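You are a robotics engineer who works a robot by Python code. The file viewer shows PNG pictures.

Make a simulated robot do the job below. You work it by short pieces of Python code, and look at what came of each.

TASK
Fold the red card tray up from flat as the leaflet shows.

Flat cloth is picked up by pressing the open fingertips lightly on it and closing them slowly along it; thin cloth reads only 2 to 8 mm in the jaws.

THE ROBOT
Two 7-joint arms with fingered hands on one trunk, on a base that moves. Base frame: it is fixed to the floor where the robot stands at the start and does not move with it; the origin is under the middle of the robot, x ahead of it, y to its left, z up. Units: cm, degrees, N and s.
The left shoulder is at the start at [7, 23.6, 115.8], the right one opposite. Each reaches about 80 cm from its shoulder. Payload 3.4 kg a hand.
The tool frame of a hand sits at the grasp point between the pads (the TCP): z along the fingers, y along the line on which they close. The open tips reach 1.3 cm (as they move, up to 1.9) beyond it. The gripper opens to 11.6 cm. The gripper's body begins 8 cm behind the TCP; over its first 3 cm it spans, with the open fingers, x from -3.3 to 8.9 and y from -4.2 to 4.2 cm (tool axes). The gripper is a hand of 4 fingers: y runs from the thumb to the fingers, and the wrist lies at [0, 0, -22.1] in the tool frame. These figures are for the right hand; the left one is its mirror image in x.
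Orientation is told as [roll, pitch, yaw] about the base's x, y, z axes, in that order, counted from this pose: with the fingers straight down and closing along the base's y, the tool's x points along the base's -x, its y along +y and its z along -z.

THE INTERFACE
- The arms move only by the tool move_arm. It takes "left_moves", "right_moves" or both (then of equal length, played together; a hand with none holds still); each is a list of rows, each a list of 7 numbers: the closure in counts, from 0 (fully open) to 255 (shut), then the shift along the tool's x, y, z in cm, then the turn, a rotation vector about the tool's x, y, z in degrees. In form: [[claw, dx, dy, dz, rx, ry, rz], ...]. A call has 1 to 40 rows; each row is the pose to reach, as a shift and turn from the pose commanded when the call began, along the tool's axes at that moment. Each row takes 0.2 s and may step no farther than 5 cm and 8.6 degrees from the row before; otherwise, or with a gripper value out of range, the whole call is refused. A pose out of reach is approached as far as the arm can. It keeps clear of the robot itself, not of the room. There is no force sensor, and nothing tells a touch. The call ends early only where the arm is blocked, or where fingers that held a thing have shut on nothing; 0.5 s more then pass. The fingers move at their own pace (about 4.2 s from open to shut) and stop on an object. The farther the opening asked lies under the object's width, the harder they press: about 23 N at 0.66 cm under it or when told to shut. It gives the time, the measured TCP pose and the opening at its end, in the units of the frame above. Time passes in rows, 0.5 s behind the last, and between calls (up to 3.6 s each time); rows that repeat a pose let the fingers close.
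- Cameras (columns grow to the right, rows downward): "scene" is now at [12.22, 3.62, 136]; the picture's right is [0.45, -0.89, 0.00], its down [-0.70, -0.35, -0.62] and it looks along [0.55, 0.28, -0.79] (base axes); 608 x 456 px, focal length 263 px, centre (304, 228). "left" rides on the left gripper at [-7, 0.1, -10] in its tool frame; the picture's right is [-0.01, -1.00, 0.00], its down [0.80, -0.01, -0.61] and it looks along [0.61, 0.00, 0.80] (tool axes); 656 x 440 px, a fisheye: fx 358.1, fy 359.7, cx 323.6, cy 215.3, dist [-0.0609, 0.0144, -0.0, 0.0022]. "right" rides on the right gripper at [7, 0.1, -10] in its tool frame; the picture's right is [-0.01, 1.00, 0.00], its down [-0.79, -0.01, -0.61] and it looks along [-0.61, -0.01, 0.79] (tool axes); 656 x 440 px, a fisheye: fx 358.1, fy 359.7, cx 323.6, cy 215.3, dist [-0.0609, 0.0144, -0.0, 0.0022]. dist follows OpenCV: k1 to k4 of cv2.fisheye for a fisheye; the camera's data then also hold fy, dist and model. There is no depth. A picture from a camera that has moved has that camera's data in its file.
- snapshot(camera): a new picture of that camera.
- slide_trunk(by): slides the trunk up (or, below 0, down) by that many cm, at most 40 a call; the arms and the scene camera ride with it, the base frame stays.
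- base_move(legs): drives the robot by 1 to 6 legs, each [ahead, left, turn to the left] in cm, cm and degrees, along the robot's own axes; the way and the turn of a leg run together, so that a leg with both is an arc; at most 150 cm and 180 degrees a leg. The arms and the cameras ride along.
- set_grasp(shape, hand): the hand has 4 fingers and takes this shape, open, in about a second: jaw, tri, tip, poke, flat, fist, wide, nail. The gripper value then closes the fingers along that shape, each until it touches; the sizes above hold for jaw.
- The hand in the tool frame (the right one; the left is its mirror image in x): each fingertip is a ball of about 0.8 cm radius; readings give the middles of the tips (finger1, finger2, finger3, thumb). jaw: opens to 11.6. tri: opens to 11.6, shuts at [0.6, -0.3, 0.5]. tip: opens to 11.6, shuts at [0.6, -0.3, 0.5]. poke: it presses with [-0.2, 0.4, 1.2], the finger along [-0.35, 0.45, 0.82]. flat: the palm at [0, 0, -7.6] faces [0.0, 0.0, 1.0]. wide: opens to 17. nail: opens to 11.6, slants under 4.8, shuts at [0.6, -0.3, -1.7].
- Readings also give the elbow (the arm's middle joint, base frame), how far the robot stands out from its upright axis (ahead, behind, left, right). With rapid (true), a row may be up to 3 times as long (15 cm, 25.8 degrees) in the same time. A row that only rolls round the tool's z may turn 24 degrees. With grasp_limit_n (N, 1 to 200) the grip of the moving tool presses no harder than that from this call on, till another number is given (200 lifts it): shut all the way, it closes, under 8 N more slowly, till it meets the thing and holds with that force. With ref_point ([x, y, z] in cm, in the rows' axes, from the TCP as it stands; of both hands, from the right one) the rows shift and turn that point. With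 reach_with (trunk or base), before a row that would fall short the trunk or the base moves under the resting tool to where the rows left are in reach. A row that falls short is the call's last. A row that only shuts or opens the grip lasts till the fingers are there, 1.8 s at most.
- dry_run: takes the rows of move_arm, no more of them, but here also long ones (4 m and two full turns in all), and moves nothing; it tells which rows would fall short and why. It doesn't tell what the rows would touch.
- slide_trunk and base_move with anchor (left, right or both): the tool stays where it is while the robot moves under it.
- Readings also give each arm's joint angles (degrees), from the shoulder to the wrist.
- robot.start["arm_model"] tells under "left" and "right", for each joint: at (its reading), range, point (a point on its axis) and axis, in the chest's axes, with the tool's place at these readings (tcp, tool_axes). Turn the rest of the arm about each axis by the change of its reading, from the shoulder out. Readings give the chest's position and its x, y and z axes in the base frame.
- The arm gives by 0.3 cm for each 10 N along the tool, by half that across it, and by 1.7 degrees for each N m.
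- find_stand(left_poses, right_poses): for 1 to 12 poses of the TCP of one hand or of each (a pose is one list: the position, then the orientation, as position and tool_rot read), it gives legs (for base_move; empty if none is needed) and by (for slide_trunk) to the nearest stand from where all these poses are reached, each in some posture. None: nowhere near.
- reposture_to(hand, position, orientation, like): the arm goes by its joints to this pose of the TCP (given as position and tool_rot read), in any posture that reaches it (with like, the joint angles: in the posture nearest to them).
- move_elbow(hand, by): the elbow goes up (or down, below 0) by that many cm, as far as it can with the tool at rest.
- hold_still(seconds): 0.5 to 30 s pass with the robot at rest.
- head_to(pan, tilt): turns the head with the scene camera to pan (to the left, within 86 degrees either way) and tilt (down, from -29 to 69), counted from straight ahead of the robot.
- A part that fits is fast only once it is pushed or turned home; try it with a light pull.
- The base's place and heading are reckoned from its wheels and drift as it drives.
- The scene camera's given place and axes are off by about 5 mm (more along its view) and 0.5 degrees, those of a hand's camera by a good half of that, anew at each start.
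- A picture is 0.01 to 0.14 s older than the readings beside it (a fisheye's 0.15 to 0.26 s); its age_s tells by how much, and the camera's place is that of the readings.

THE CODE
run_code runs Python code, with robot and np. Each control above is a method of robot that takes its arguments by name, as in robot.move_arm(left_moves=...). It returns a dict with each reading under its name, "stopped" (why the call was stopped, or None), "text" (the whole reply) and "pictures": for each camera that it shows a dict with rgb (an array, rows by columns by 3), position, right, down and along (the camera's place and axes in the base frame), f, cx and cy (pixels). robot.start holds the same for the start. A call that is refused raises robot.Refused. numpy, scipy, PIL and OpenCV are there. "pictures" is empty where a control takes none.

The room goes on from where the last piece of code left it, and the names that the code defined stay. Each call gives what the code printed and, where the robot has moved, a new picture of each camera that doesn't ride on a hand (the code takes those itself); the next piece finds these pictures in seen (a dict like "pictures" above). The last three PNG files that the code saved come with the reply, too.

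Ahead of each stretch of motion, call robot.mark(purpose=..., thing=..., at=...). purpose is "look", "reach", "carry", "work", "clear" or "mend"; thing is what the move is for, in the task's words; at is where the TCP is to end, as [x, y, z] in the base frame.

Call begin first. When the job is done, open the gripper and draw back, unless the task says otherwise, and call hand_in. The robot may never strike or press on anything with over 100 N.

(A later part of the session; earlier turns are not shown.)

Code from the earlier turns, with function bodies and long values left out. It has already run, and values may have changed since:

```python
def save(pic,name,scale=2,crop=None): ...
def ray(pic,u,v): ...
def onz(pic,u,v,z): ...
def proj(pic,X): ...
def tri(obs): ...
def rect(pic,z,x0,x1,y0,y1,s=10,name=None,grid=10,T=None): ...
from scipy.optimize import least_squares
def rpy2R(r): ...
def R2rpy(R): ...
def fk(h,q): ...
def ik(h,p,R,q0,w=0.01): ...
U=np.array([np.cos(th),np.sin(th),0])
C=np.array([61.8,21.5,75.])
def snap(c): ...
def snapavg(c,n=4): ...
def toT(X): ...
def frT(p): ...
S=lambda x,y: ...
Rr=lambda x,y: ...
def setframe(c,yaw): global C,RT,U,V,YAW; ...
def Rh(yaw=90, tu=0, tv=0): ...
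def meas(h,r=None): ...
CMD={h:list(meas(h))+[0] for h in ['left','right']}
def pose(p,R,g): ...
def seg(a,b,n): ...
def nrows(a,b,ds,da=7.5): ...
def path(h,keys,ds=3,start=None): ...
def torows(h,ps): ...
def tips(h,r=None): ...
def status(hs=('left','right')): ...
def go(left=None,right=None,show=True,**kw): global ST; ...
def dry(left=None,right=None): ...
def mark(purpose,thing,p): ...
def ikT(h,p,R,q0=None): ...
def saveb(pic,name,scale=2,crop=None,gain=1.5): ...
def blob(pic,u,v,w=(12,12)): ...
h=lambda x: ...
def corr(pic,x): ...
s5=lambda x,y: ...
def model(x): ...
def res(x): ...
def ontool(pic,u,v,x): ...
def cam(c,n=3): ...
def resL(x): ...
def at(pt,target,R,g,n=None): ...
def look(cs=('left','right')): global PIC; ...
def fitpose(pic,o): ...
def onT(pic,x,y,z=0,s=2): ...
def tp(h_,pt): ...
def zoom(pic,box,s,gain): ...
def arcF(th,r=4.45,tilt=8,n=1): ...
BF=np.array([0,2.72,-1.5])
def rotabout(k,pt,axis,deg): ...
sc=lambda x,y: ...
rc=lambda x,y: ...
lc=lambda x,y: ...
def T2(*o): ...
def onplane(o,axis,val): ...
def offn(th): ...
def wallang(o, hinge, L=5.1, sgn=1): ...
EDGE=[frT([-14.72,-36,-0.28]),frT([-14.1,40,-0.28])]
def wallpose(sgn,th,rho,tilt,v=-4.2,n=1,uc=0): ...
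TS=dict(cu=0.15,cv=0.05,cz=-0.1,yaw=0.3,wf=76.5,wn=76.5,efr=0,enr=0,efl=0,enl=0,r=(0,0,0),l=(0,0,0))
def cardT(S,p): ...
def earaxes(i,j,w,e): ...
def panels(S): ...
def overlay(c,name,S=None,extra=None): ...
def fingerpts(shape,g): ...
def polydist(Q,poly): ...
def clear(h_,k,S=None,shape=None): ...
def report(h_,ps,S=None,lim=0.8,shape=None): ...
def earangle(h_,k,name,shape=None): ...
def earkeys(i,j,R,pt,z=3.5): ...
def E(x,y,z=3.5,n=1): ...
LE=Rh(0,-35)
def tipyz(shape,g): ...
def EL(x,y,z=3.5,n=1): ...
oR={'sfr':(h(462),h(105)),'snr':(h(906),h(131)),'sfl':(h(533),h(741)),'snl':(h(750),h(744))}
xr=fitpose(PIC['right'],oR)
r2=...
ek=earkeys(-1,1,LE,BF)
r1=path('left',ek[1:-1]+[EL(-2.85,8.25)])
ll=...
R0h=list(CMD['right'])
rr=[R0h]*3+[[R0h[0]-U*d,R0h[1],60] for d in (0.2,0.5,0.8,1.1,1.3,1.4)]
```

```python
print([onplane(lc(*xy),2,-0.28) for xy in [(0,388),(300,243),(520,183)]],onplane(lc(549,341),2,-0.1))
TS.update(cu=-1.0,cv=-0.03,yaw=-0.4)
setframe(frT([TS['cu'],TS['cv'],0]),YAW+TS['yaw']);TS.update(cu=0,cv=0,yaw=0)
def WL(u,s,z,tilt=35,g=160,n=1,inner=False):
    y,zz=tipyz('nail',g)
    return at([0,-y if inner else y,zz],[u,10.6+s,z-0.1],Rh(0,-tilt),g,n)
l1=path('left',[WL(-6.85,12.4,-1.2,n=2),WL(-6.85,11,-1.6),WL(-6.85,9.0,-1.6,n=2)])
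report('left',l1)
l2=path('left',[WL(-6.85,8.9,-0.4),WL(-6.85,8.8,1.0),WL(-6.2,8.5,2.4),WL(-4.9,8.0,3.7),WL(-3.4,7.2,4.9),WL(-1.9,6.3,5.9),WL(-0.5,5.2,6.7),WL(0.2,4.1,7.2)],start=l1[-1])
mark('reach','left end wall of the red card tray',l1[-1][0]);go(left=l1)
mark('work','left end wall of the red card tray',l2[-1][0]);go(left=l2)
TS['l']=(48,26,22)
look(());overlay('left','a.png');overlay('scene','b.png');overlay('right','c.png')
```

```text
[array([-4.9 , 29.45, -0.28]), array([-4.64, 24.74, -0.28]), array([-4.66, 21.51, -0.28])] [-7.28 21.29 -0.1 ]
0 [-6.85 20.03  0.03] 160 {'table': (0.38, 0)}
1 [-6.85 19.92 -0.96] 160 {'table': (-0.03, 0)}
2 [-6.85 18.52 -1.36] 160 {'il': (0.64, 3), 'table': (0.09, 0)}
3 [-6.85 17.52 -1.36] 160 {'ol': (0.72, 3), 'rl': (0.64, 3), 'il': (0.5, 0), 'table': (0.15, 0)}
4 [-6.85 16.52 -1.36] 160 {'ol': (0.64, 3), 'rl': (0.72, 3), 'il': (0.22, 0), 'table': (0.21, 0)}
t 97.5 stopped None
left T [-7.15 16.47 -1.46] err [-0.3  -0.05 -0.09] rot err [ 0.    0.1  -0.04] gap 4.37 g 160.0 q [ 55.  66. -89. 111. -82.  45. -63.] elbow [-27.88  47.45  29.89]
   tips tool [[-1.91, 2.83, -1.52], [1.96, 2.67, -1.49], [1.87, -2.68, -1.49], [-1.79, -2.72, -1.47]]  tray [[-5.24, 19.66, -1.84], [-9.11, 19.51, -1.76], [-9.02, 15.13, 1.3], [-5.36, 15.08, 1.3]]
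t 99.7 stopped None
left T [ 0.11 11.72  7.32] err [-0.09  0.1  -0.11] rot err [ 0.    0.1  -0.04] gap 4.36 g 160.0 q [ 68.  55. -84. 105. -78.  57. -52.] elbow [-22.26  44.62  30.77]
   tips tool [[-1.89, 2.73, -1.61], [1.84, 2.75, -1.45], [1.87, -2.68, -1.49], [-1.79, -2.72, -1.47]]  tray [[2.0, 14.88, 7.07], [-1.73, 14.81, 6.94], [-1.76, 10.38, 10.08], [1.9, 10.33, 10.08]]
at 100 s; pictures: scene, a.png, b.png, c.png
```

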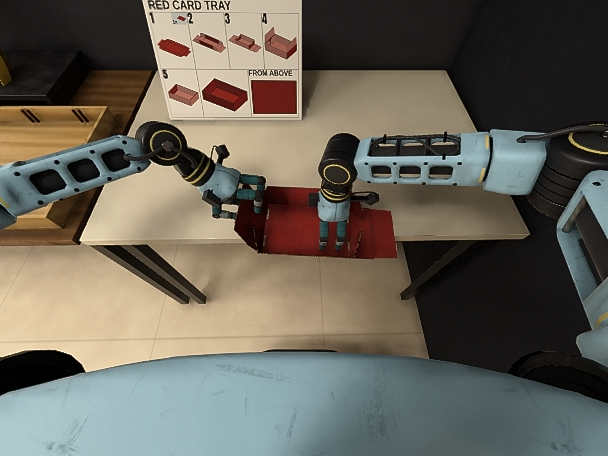

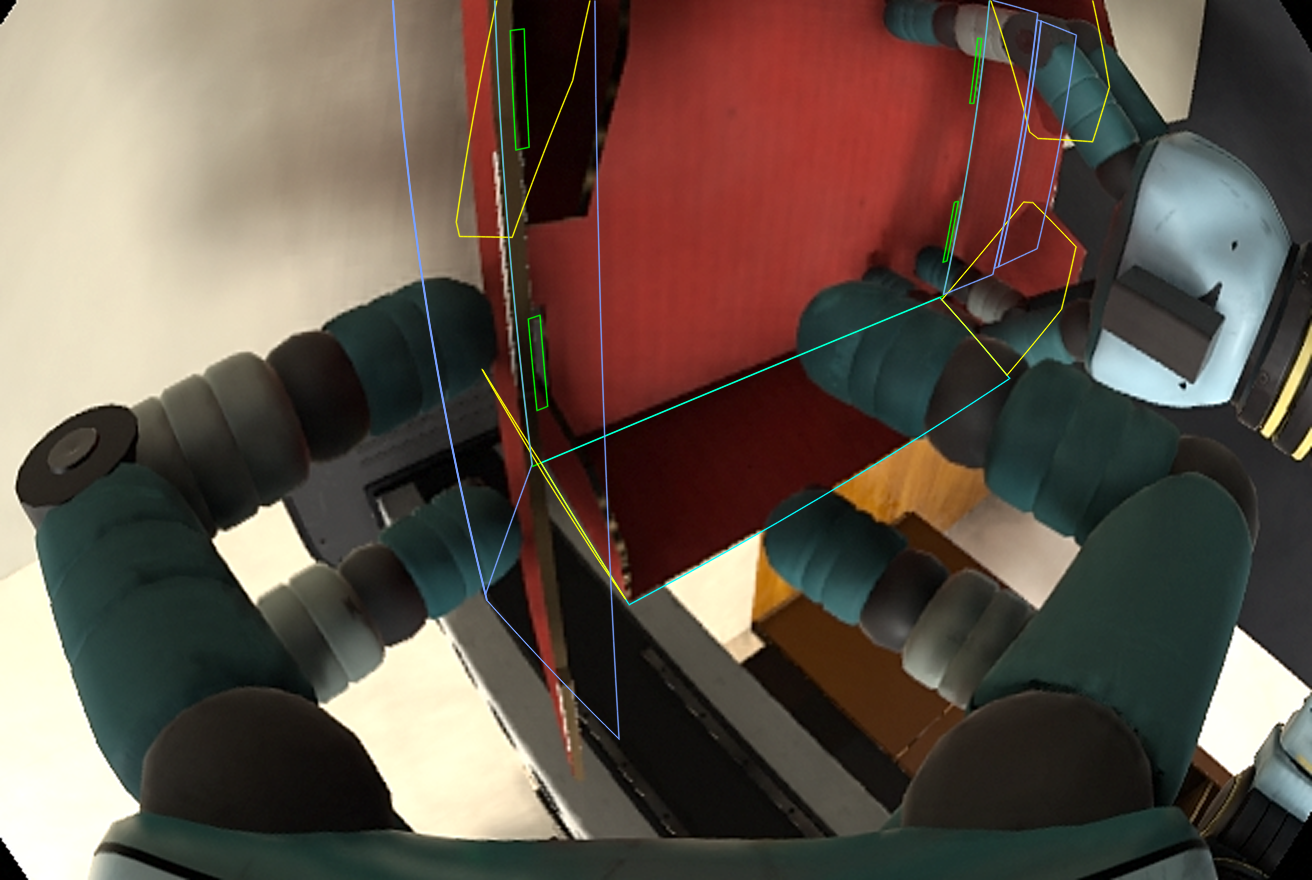

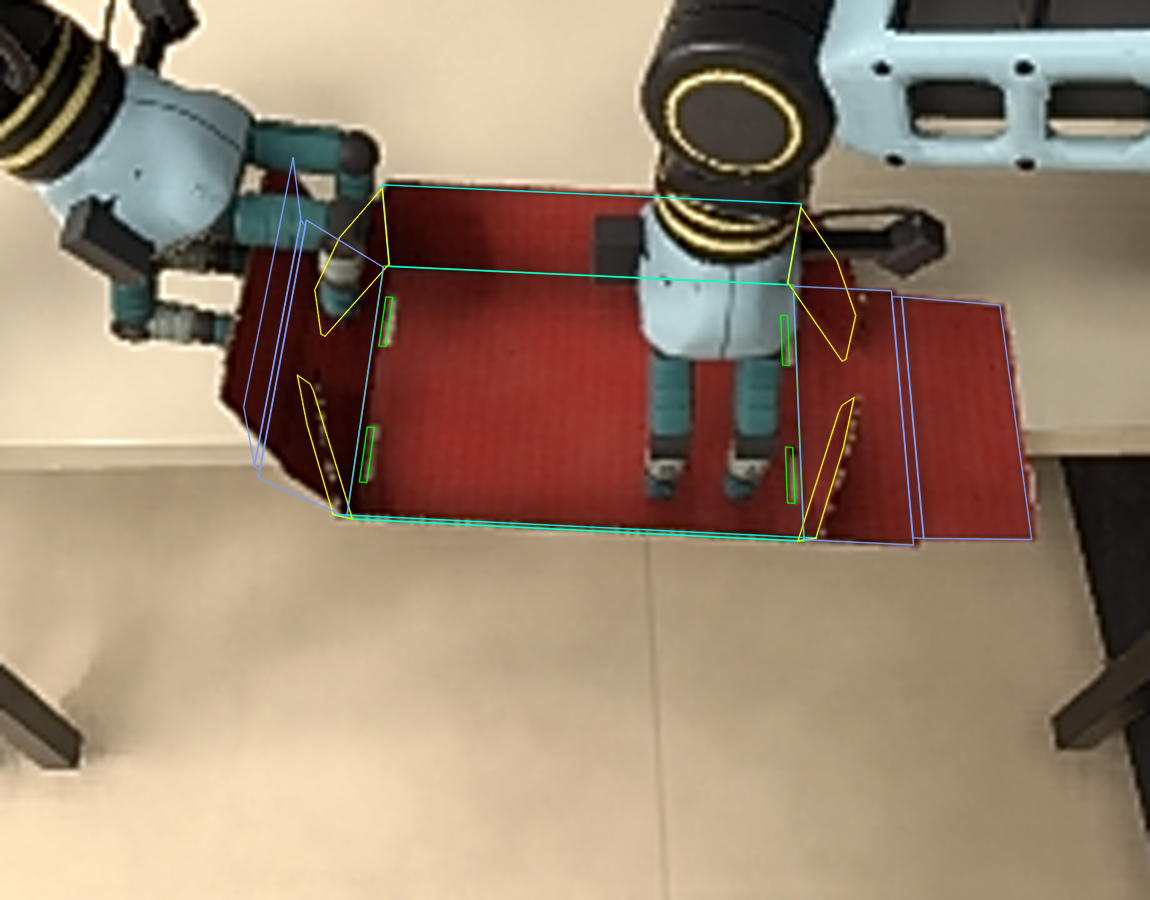

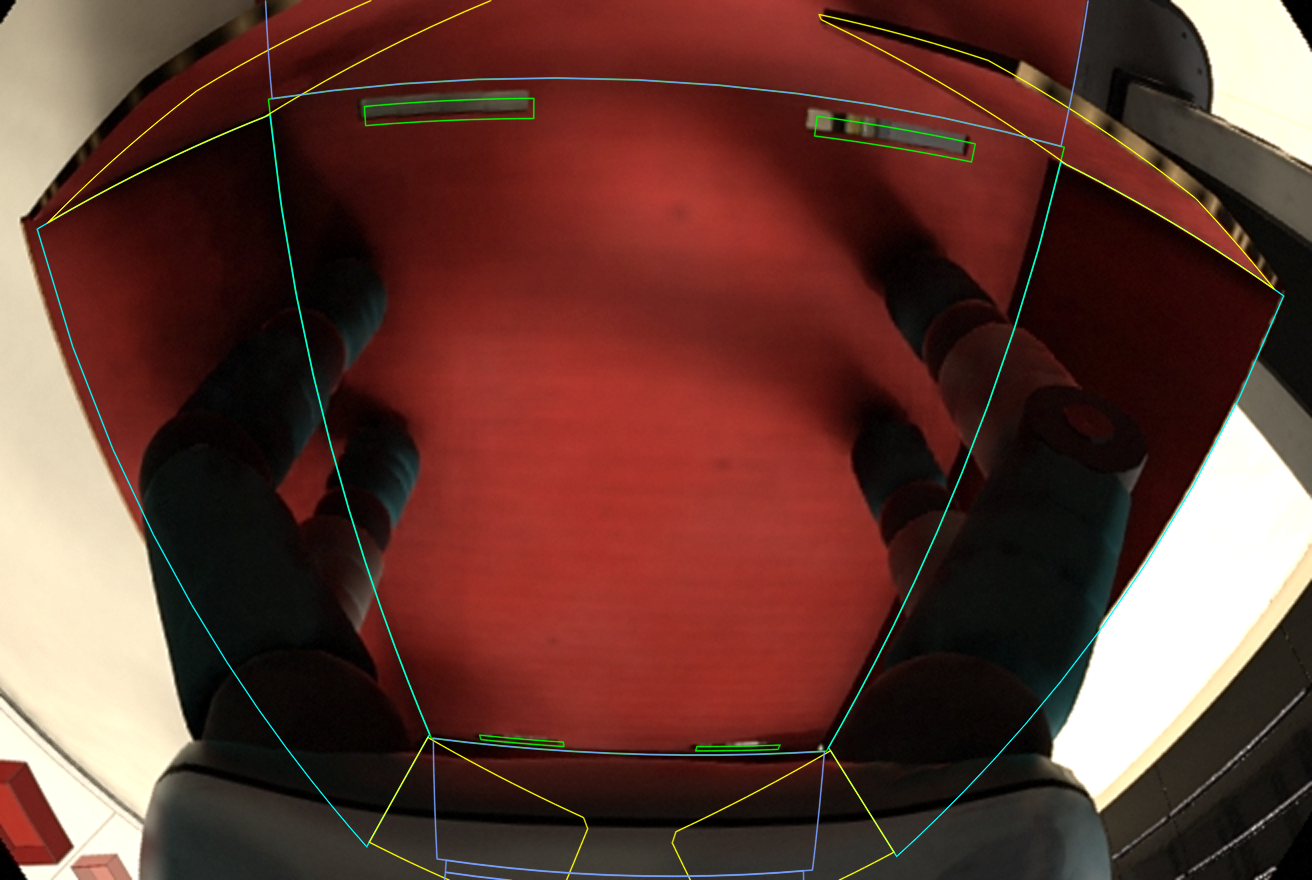

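```python
X,e=T2(lc(578,778),sc(220,397));print(X,e,np.degrees(np.arctan2(X[2]+.1,X[1]-10.5)))
TS.update(cv=-0.12)
l2=path('left',[WL(0.15,3.3,8.3,32),WL(0.1,2.2,9.1,28),WL(0.1,1.0,9.5,24),WL(0.1,0.0,9.5,20),WL(0.1,-1.0,9.3,16)])
mark('work','left end wall of the red card tray',l2[-1][0]);go(left=l2)
TS.update(l=(95,8,5),efl=95,enl=95)
look(());overlay('left','a.png');overlay('scene','b.png');overlay('right','c.png')
```

```text
[-6.34 14.65  9.46] 0.15 66.51023544764413
t 101.3 stopped None
left T [-0.21  6.45  8.45] err [-0.31 -0.13 -0.06] rot err [-0.1  -0.1  -0.04] gap 4.36 g 160.0 q [ 78.  38. -90. 105. -94.  71. -27.] elbow [-15.85  38.69  32.78]
   tips tool [[-1.89, 2.73, -1.61], [1.84, 2.75, -1.45], [1.87, -2.68, -1.49], [-1.79, -2.72, -1.47]]  tray [[1.68, 9.52, 9.25], [-2.05, 9.49, 9.08], [-2.09, 4.29, 10.63], [1.57, 4.24, 10.62]]
at 101 s; pictures: scene, a.png, b.png, c.png
```

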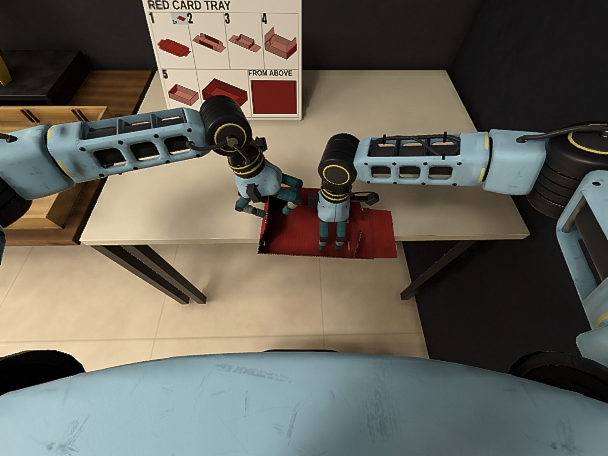

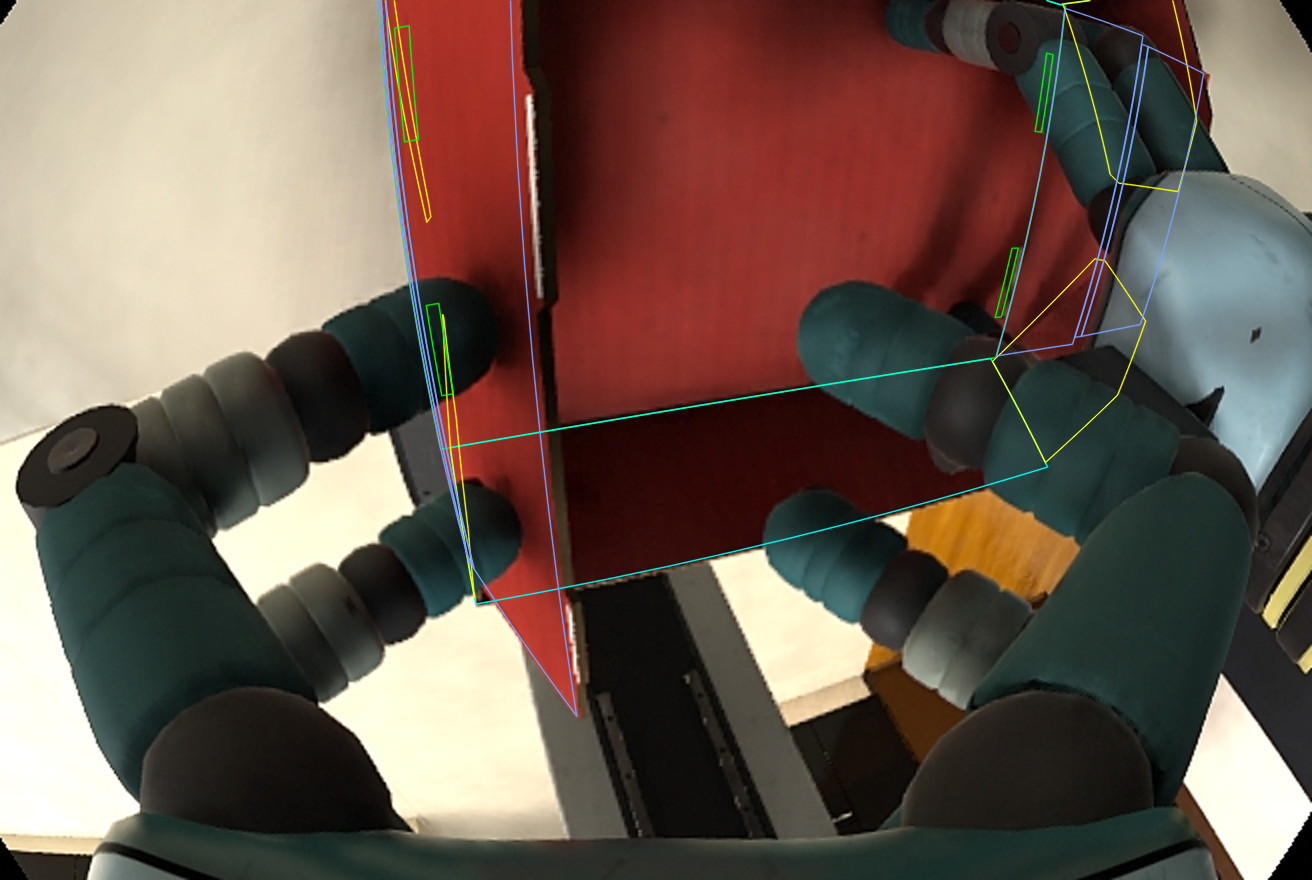

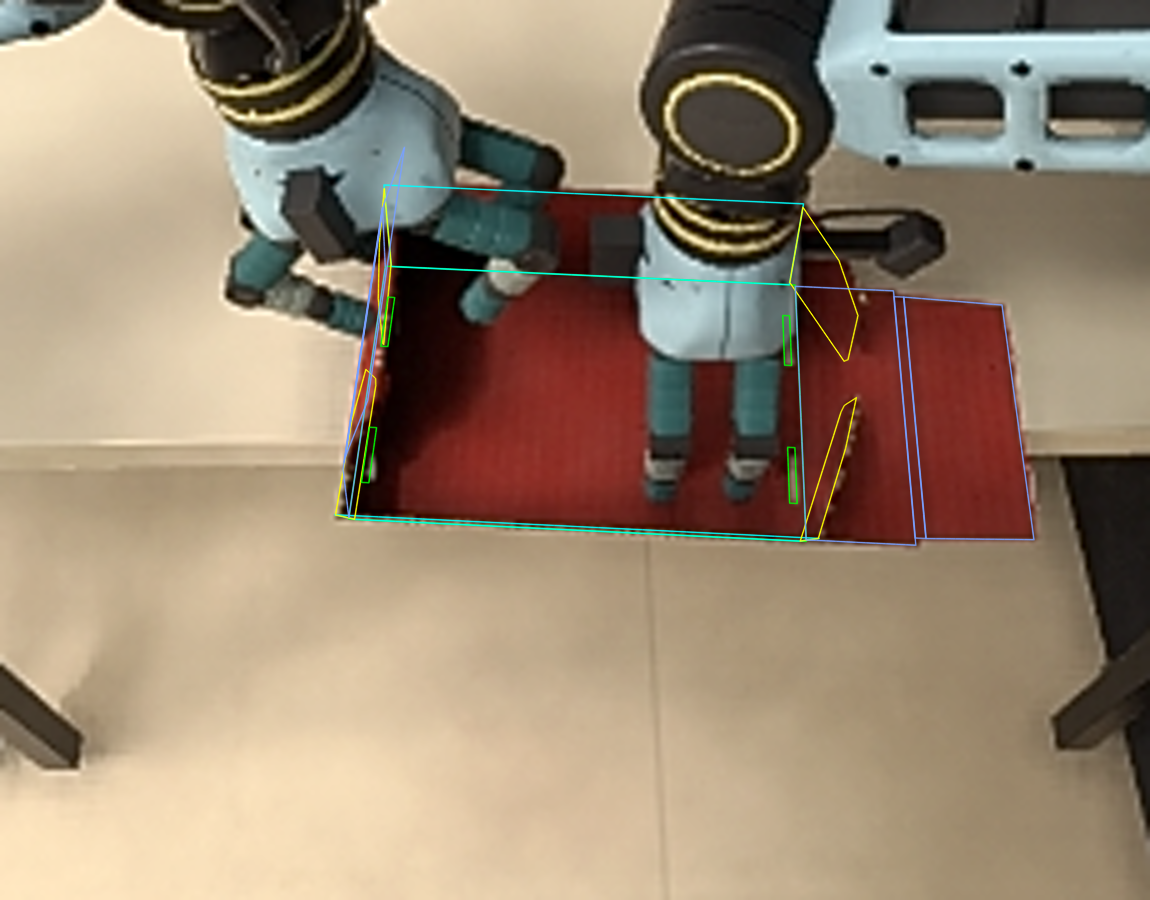

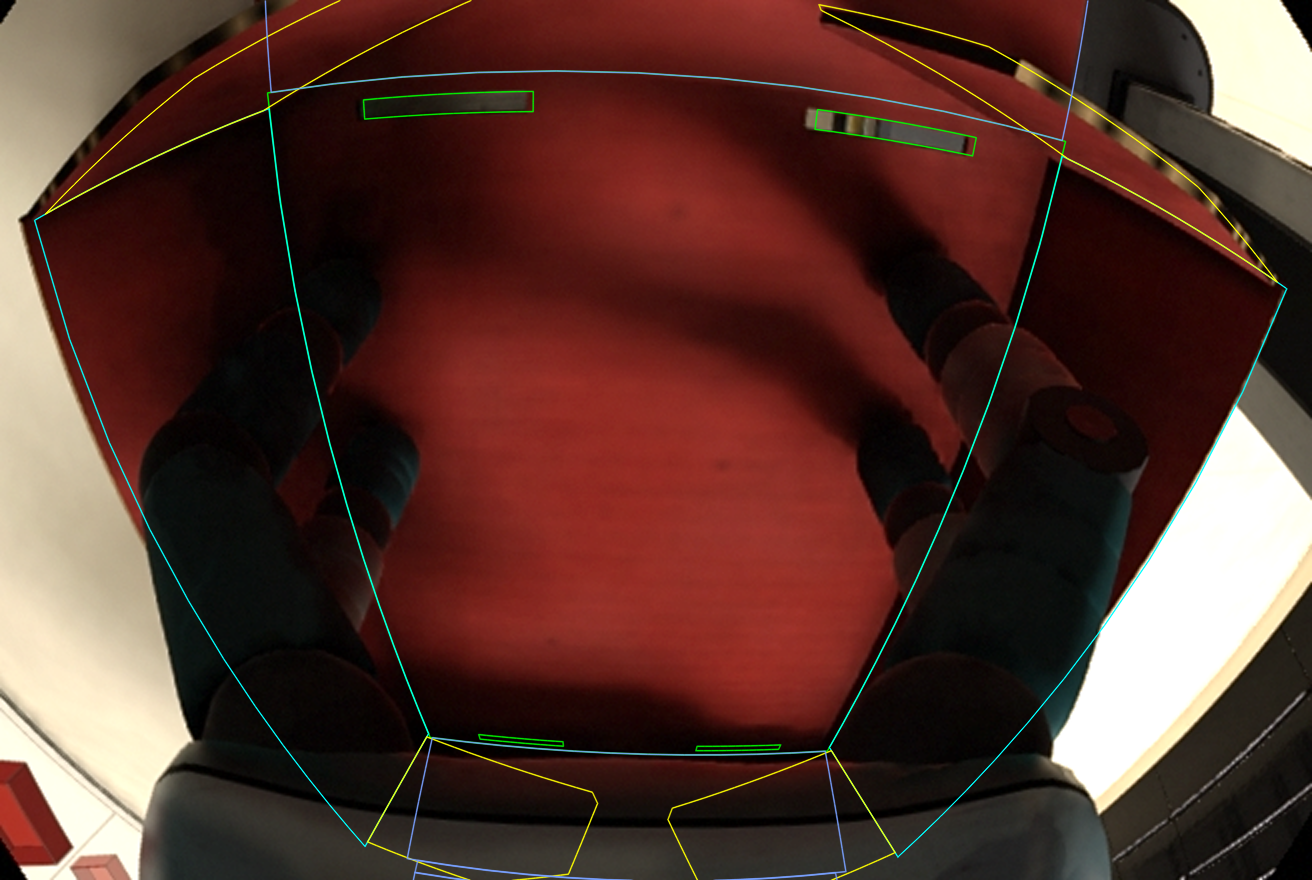

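```python
def ball(gam,d,off,thb=92,cv=-0.12):
    t=np.radians(thb);g_=np.radians(gam);a=np.radians(thb-90)+(g_-np.radians(thb-90))*0.52
    B=np.array([cv+5.05*np.cos(t),5.05*np.sin(t)])+0.5*np.array([-np.sin(a),np.cos(a)])
    return B+d*np.array([-np.sin(g_),np.cos(g_)])+off*np.array([np.cos(g_),np.sin(g_)])
ks=[WL(0.2,*ball(gm,d,off),tl,g) for gm,d,off,tl,g in [(32,3.6,0.95,20,160),(44,3.5,1.05,24,165),(56,3.35,1.1,27,175),(68,3.2,1.1,28,185)]]
l2=path('left',ks);print([toT(k[0]) for k in l2])
mark('work','left inner wall of the red card tray',l2[-1][0]);go(left=l2)
TS.update(l=(92,34,32),efl=100,enl=100)
look(());overlay('left','a.png');overlay('scene','b.png');saveb(PIC['left'],'c.png',2,gain=1.4)
```

```text
[array([0.2 , 5.99, 8.51]), array([0.2 , 5.42, 8.34]), array([0.2 , 5.05, 7.9 ]), array([0.2 , 4.77, 7.24])]
t 102.9 stopped None
left T [-0.04  4.72  7.24] err [-0.24 -0.05  0.  ] rot err [ 0.3  -0.   -0.14] gap 3.17 g 185.0 q [ 72.  41. -87. 104. -90.  61. -34.] elbow [-17.58  39.91  30.68]
   tips tool [[-1.89, 2.52, -1.88], [1.86, 2.4, -1.78], [1.91, -2.4, -1.73], [-1.81, -2.41, -1.74]]  tray [[1.86, 7.82, 7.74], [-1.89, 7.68, 7.7], [-1.96, 3.41, 9.89], [1.76, 3.39, 9.9]]
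at 103 s; pictures: scene, a.png, b.png, c.png
```

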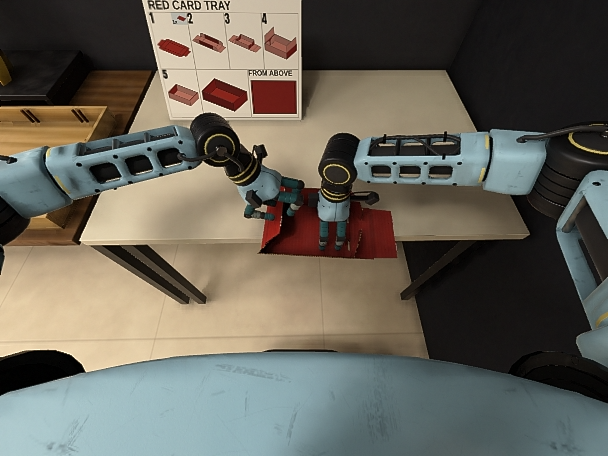

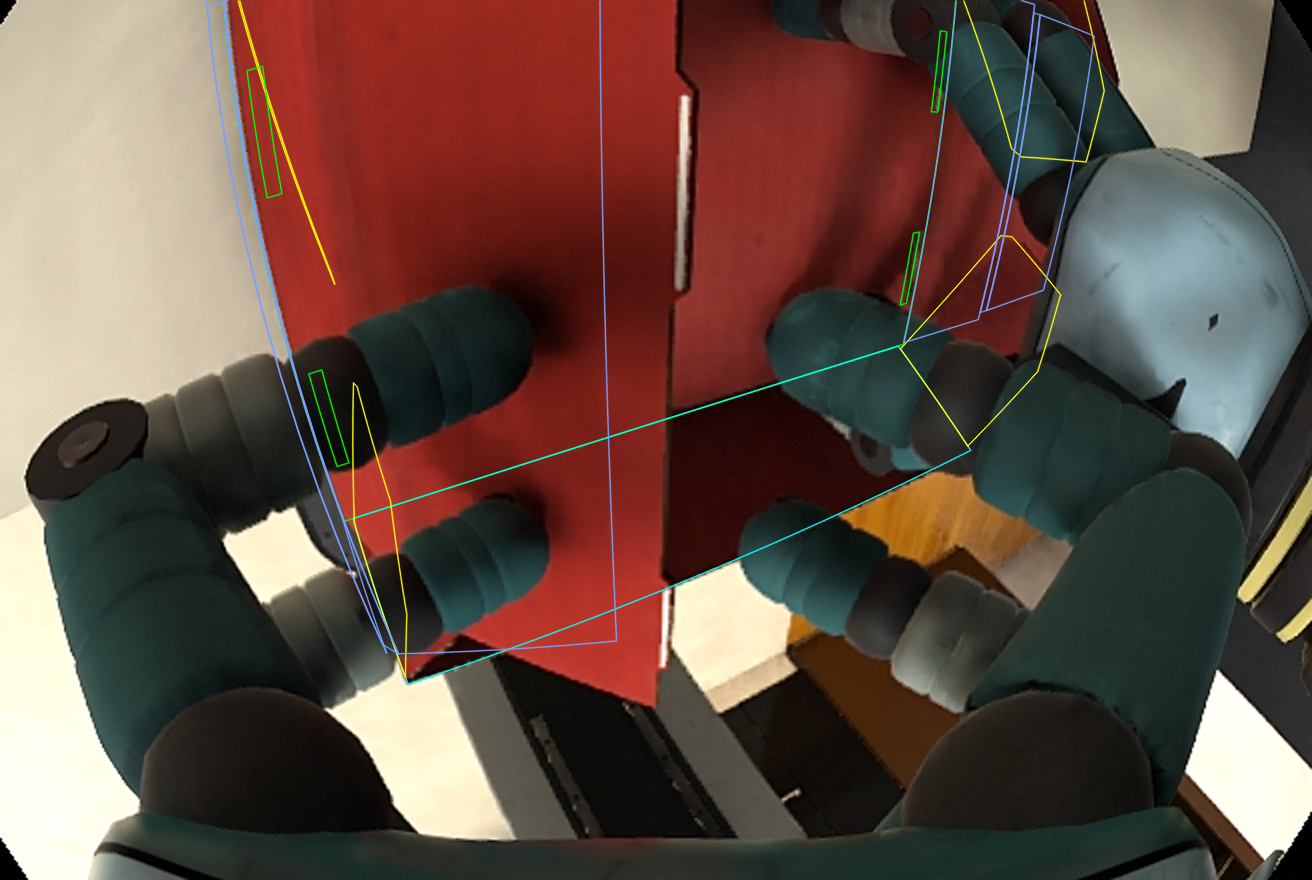

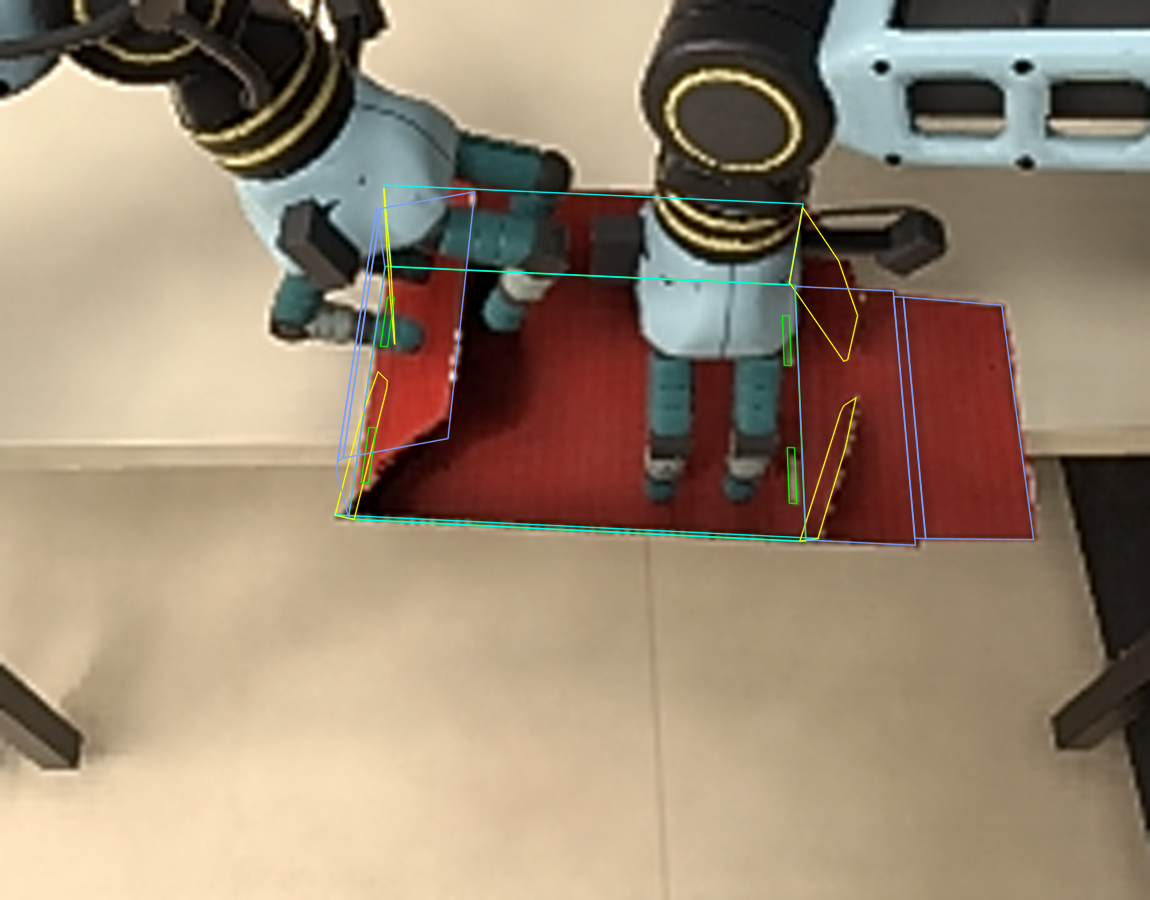

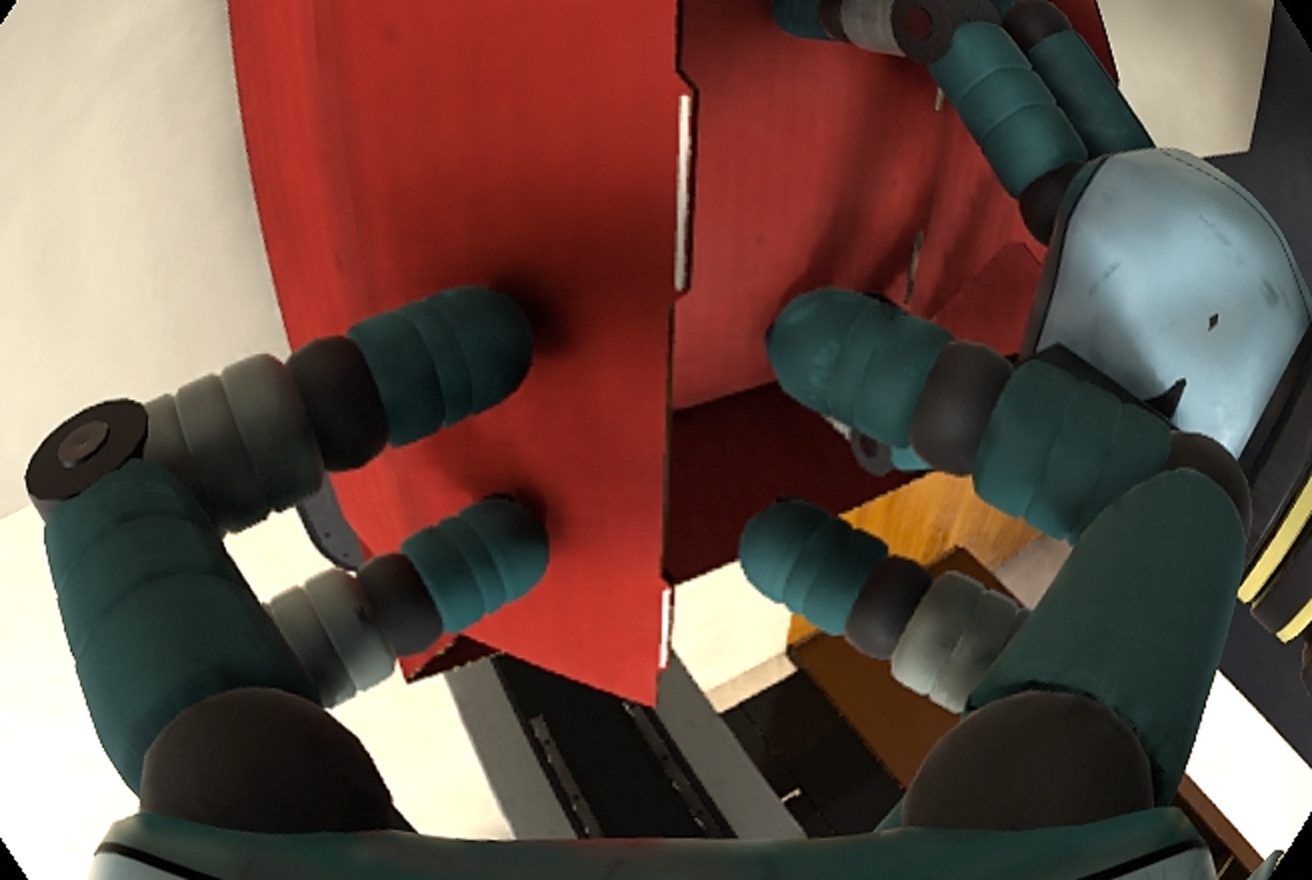

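```python
def fitwall(side,pts=(),lines=(),x0=None):
    # pts: (obs, panel, vertex); lines: (obs, panel, v0, v1)
    def f(x):
        Pn=panels(dict(TS,**{side:(x[0],x[1]*0.55,x[1]*0.45)}));out=[]
        for o,n,i in pts: out+=list(proj(o[0],frT(Pn[n+side][i]))[0]-o[1:])
        for o,n,i,j in lines:
            uv=proj(o[0],frT(np.linspace(Pn[n+side][i],Pn[n+side][j],400)));out.append(np.linalg.norm(uv-o[1:],axis=1).min())
        return np.array(out)
    s=least_squares(f,x0 or [TS[side][0],sum(TS[side][1:])],diff_step=1e-2);print(s.x,s.fun.round(1))
    TS[side]=(s.x[0],s.x[1]*.55,s.x[1]*.45)
print(T2(lc(657,707),sc(447,412)))
fitwall('l',[(lc(657,707),'i',2),(sc(447,412),'i',2),(lc(462,636),'i',3)],[(lc(678,30),'i',1,2),(lc(668,450),'i',1,2),(lc(315,100),'o',1,2)])
TS.update(enl=120,efl=120)
overlay('left','a.png');save(PIC['scene'],'b.png',12,(245,180,310,262))
Pn=panels(TS);print(Pn['il'][:2],tips('left'))
```

```text
(array([-6.38,  5.35,  9.21]), 0.08)
[109.94  19.51] [-0.9 -4.5 -0.3  1.3 -3.8 -5.8  3.2  2.7  3.2]
[[6.72 8.5  5.08]
 [6.51 5.33 8.94]] [[ 1.86  7.82  7.74]
 [-1.89  7.68  7.7 ]
 [-1.96  3.41  9.89]
 [ 1.76  3.39  9.9 ]]
at 103 s; pictures: a.png, b.png
```

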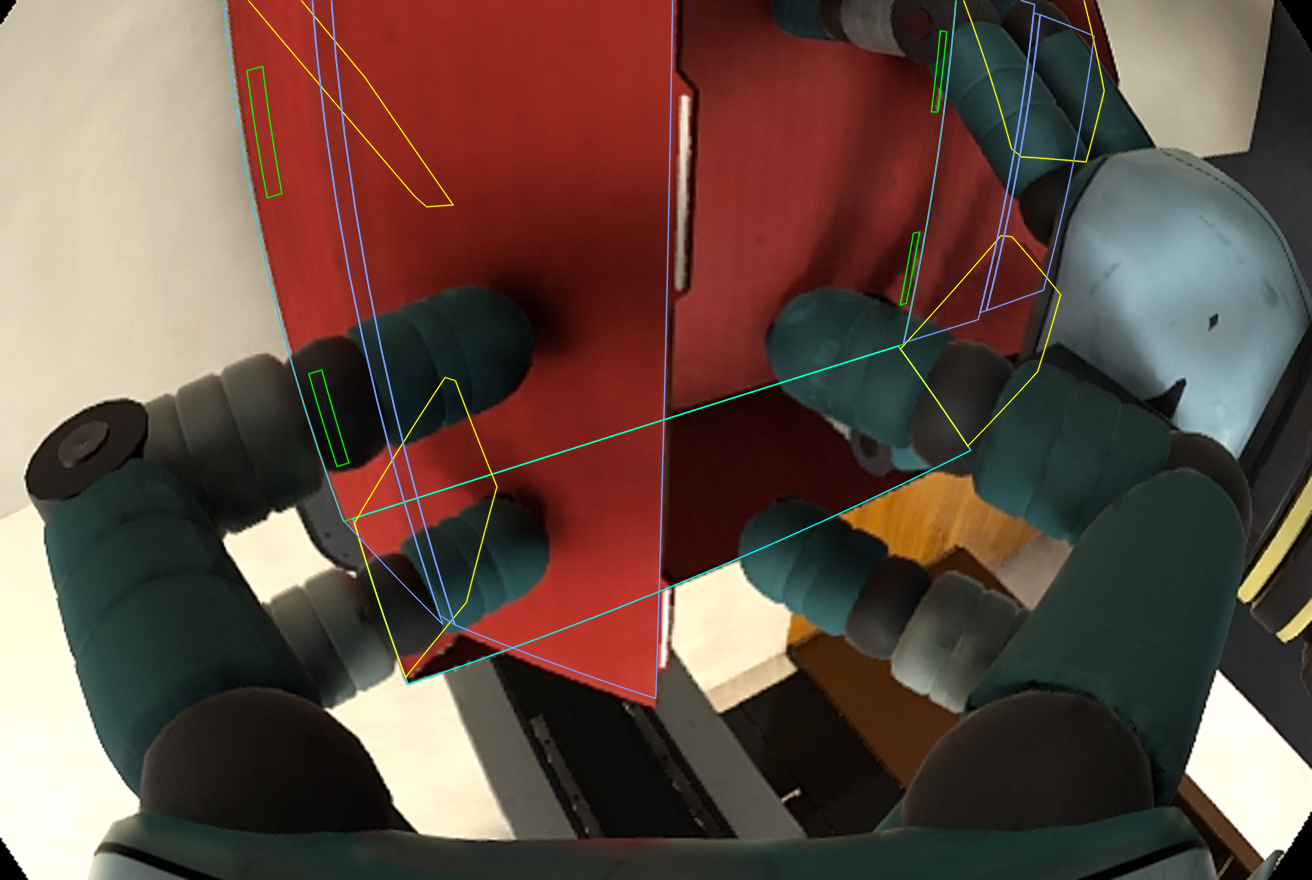

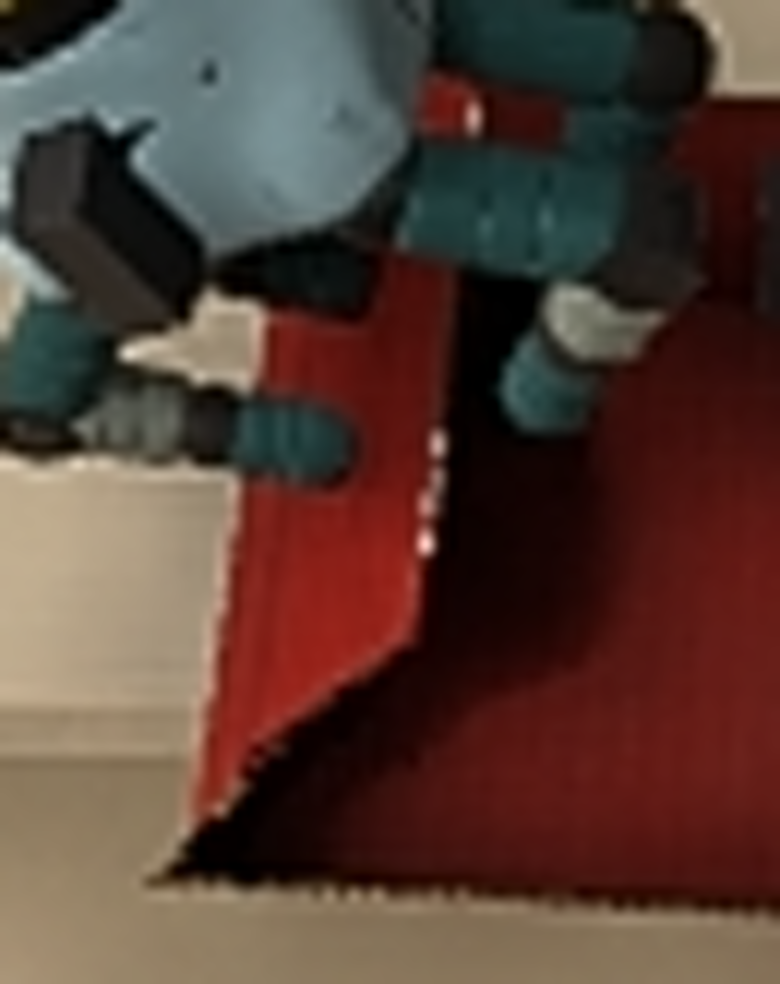

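```python
def tipyz(shape,g):
    y=0.8+5.8*(1-g/255)
    if shape=='jaw': return y,0.5
    return np.interp(g,[0,110,160,185,255],[6.6,4.1,2.7,2.39,0.8]),np.interp(g,[0,110,160,185,255],[0.5,0.5,-1.5,-1.74,-1.7])
import inspect
_old=panels
def panels(S):
    Pn=_old(S)
    for j,b in ((1,'l'),(-1,'r')):
        p=np.array([10.6,0]);t=0
        for nm,ang,L,w0,w1 in zip('ori',S[b],(5.2,.55,5.0),(7.08,6.72,6.72),(7.08,6.72,6.51)):
            t+=np.radians(ang);q=p+L*np.array([np.cos(t),np.sin(t)])
            Pn[nm+b]=cardT(S,np.array([(w0,j*p[0],p[1]),(w1,j*q[0],q[1]),(-w1,j*q[0],q[1]),(-w0,j*p[0],p[1])]));p=q
    return Pn
k0=list(CMD['right']);piv=toT(k0[0]+k0[1]@np.array([1.9,0,1.3]));ax=RT.T@k0[1]@np.array([0,-1.,0])
rr=[rotabout(k0,piv,ax,a) for a in (2,5,8,10,12)]
print([toT(k[0]+k[1]@np.array([0,0,-22.])) for k in (k0,rr[-1])])
l2=path('left',[WL(0.25,7.05-10.6,9.0+0.1,28,225,6)])
mark('work','left inner wall of the red card tray',l2[-1][0]);go(left=l2,right=rr)
look(());overlay('left','a.png');save(PIC['scene'],'b.png',12,(245,180,310,262))
```

```text
[array([ 0.37, -5.38, 22.75]), array([  0.7 , -10.25,  22.64])]
t 104.7 stopped None
left T [-0.02  4.9   8.1 ] err [-0.27 -0.03 -0.08] rot err [ 0.2  -0.1  -0.14] gap 1.23 g 225.0 q [ 73.  41. -87. 104. -90.  62. -34.] elbow [-17.38  40.17  30.98]
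   tips tool [[-1.87, 1.37, -1.79], [1.96, 1.28, -1.83], [1.92, -1.29, -1.84], [-1.7, -1.39, -1.78]]  tray [[1.85, 6.94, 9.05], [-1.98, 6.89, 9.12], [-1.95, 4.62, 10.33], [1.67, 4.5, 10.33]]
right T [ 0.41 -5.76  1.51] err [ 0.02 -0.07  0.4 ] rot err [-0.19 -0.21 -0.18] gap 8.85 g 60 q [  79.   36. -102.  101.   82.  -63. -115.] elbow [-11.61 -36.62  32.42]
   tips tool [[1.86, 5.28, 0.38], [-1.86, 5.29, 0.45], [-1.92, -5.33, 0.52], [1.85, -5.19, 0.38]]  tray [[-4.74, -7.83, 0.74], [-4.99, -4.18, 1.44], [5.61, -3.44, 1.42], [5.71, -7.16, 0.78]]
at 105 s; pictures: scene, a.png, b.png
```

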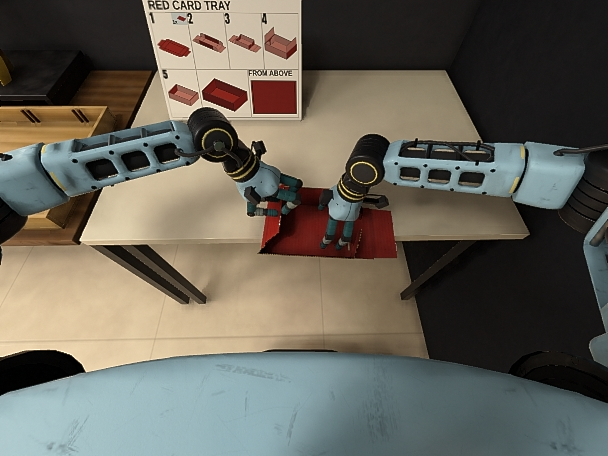

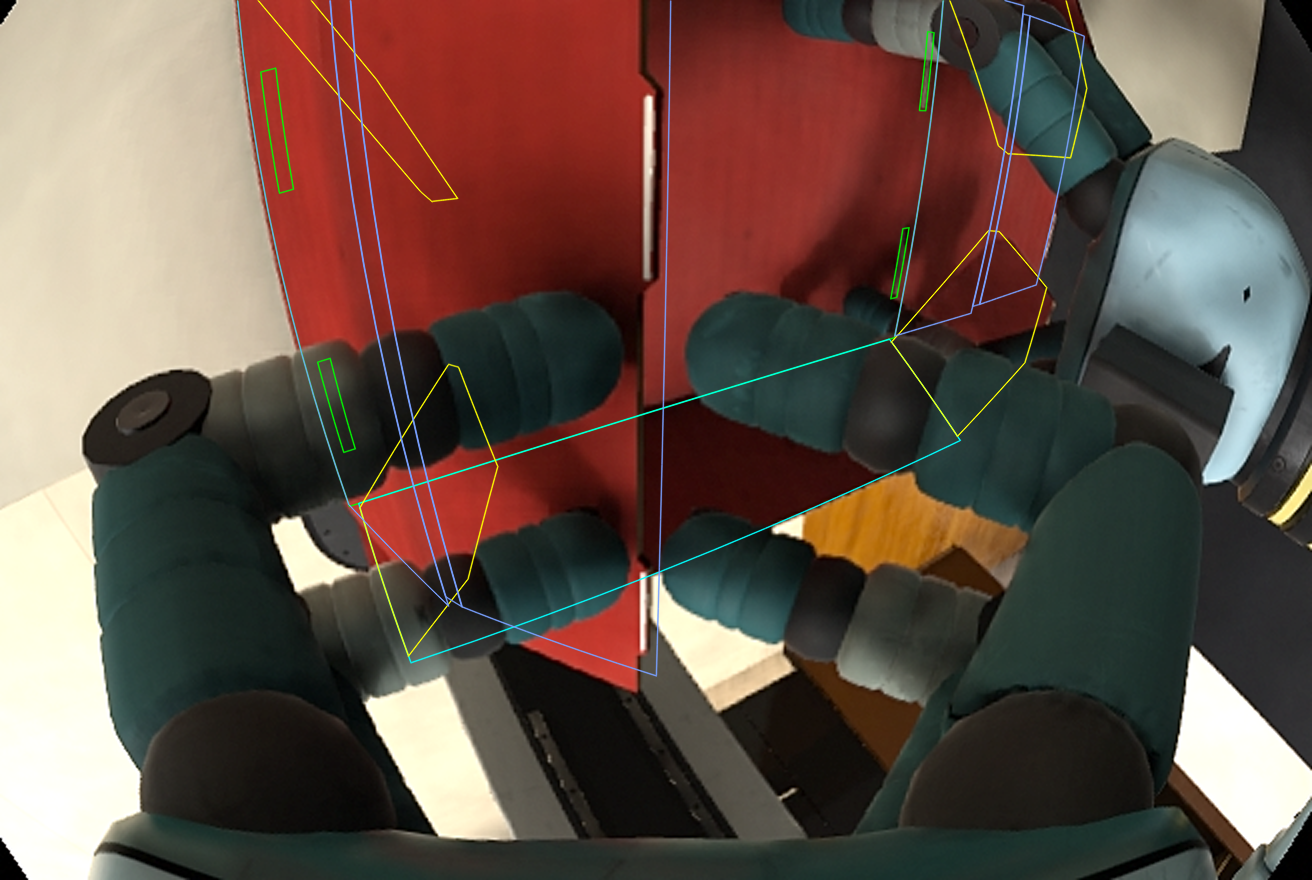

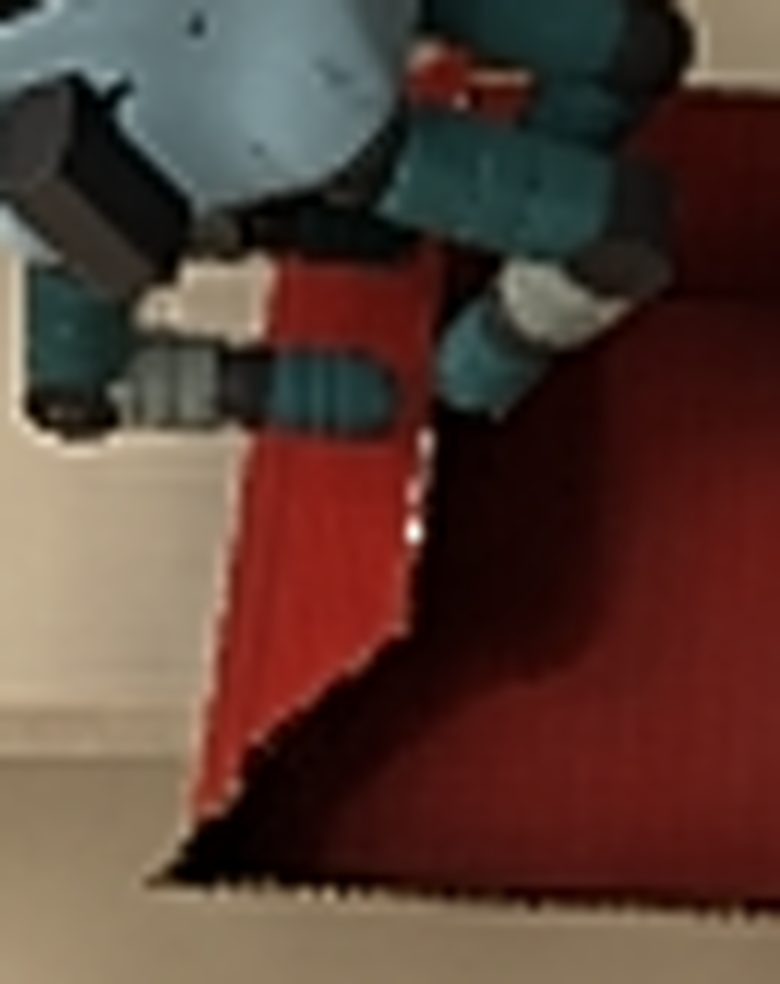

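```python
fitwall('l',[(lc(638,692),'i',2),((PIC['scene'],245+405/12-.5,180+630/12-.5),'i',2)],[(lc(642,30),'i',1,2),(lc(640,450),'i',1,2),(lc(335,100),'o',1,2)])
def chain(thb,gam,j=1):
    t=np.radians(thb);g_=np.radians(gam);a=np.radians(thb-90)+(g_-np.radians(thb-90))*0.55
    A_=np.array([10.6+j*TS['cv']+5.2*np.cos(t),-0.1+5.2*np.sin(t)]);B=A_+0.55*np.array([-np.sin(a),np.cos(a)])
    return A_,B,B+5.0*np.array([-np.sin(g_),np.cos(g_)])
print(panels(TS)['il'][1])
ks=[]
for thb,gam,ey in [(108,39,-0.25),(104,43,-0.36),(99,49.5,-0.36),(94.5,55.5,-0.36),(90,62,-0.36),(86.5,68,-0.36)]:
    Cc=chain(thb,gam)[2];print(Cc)
    ks.append(at([0,ey,-1.55],[0.25,Cc[0]+0.03,Cc[1]+0.05],Rh(0,-(67-gam)),240,1))
ks[0][3]=2
l2=path('left',ks)
mark('work','left inner wall of the red card tray',l2[-1][0]);go(left=l2)
TS.update(l=(86.5,39,32.5),enl=95,efl=95)
look(());overlay('left','a.png');save(PIC['scene'],'b.png',12,(245,180,310,262));overlay('right','c.png')
```

```text
[108.38  15.99] [ 1.8  2.  -1.9 -0.2  0.7  0.8  2.1]
[6.51 5.77 9.45]
[5.46 9.21]
[5.54 9.08]
[5.58 8.75]
[5.66 8.38]
[5.76 7.9 ]
[5.84 7.41]
t 106.6 stopped None
left T [0.08 6.16 5.96] err [-0.17 -0.09  0.05] rot err [ 0.2  -0.1  -0.04] gap 0.7 g 240.0 q [ 82.  24. -97.  96. -99.  82. -19.] elbow [-12.64  32.92  33.85]
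   tips tool [[-1.9, 1.23, -1.69], [1.89, 1.21, -1.71], [1.91, -1.18, -1.59], [-1.76, -1.18, -1.74]]  tray [[1.97, 7.36, 7.68], [-1.82, 7.34, 7.7], [-1.84, 4.95, 7.53], [1.83, 4.95, 7.68]]
at 107 s; pictures: scene, a.png, b.png, c.png
```

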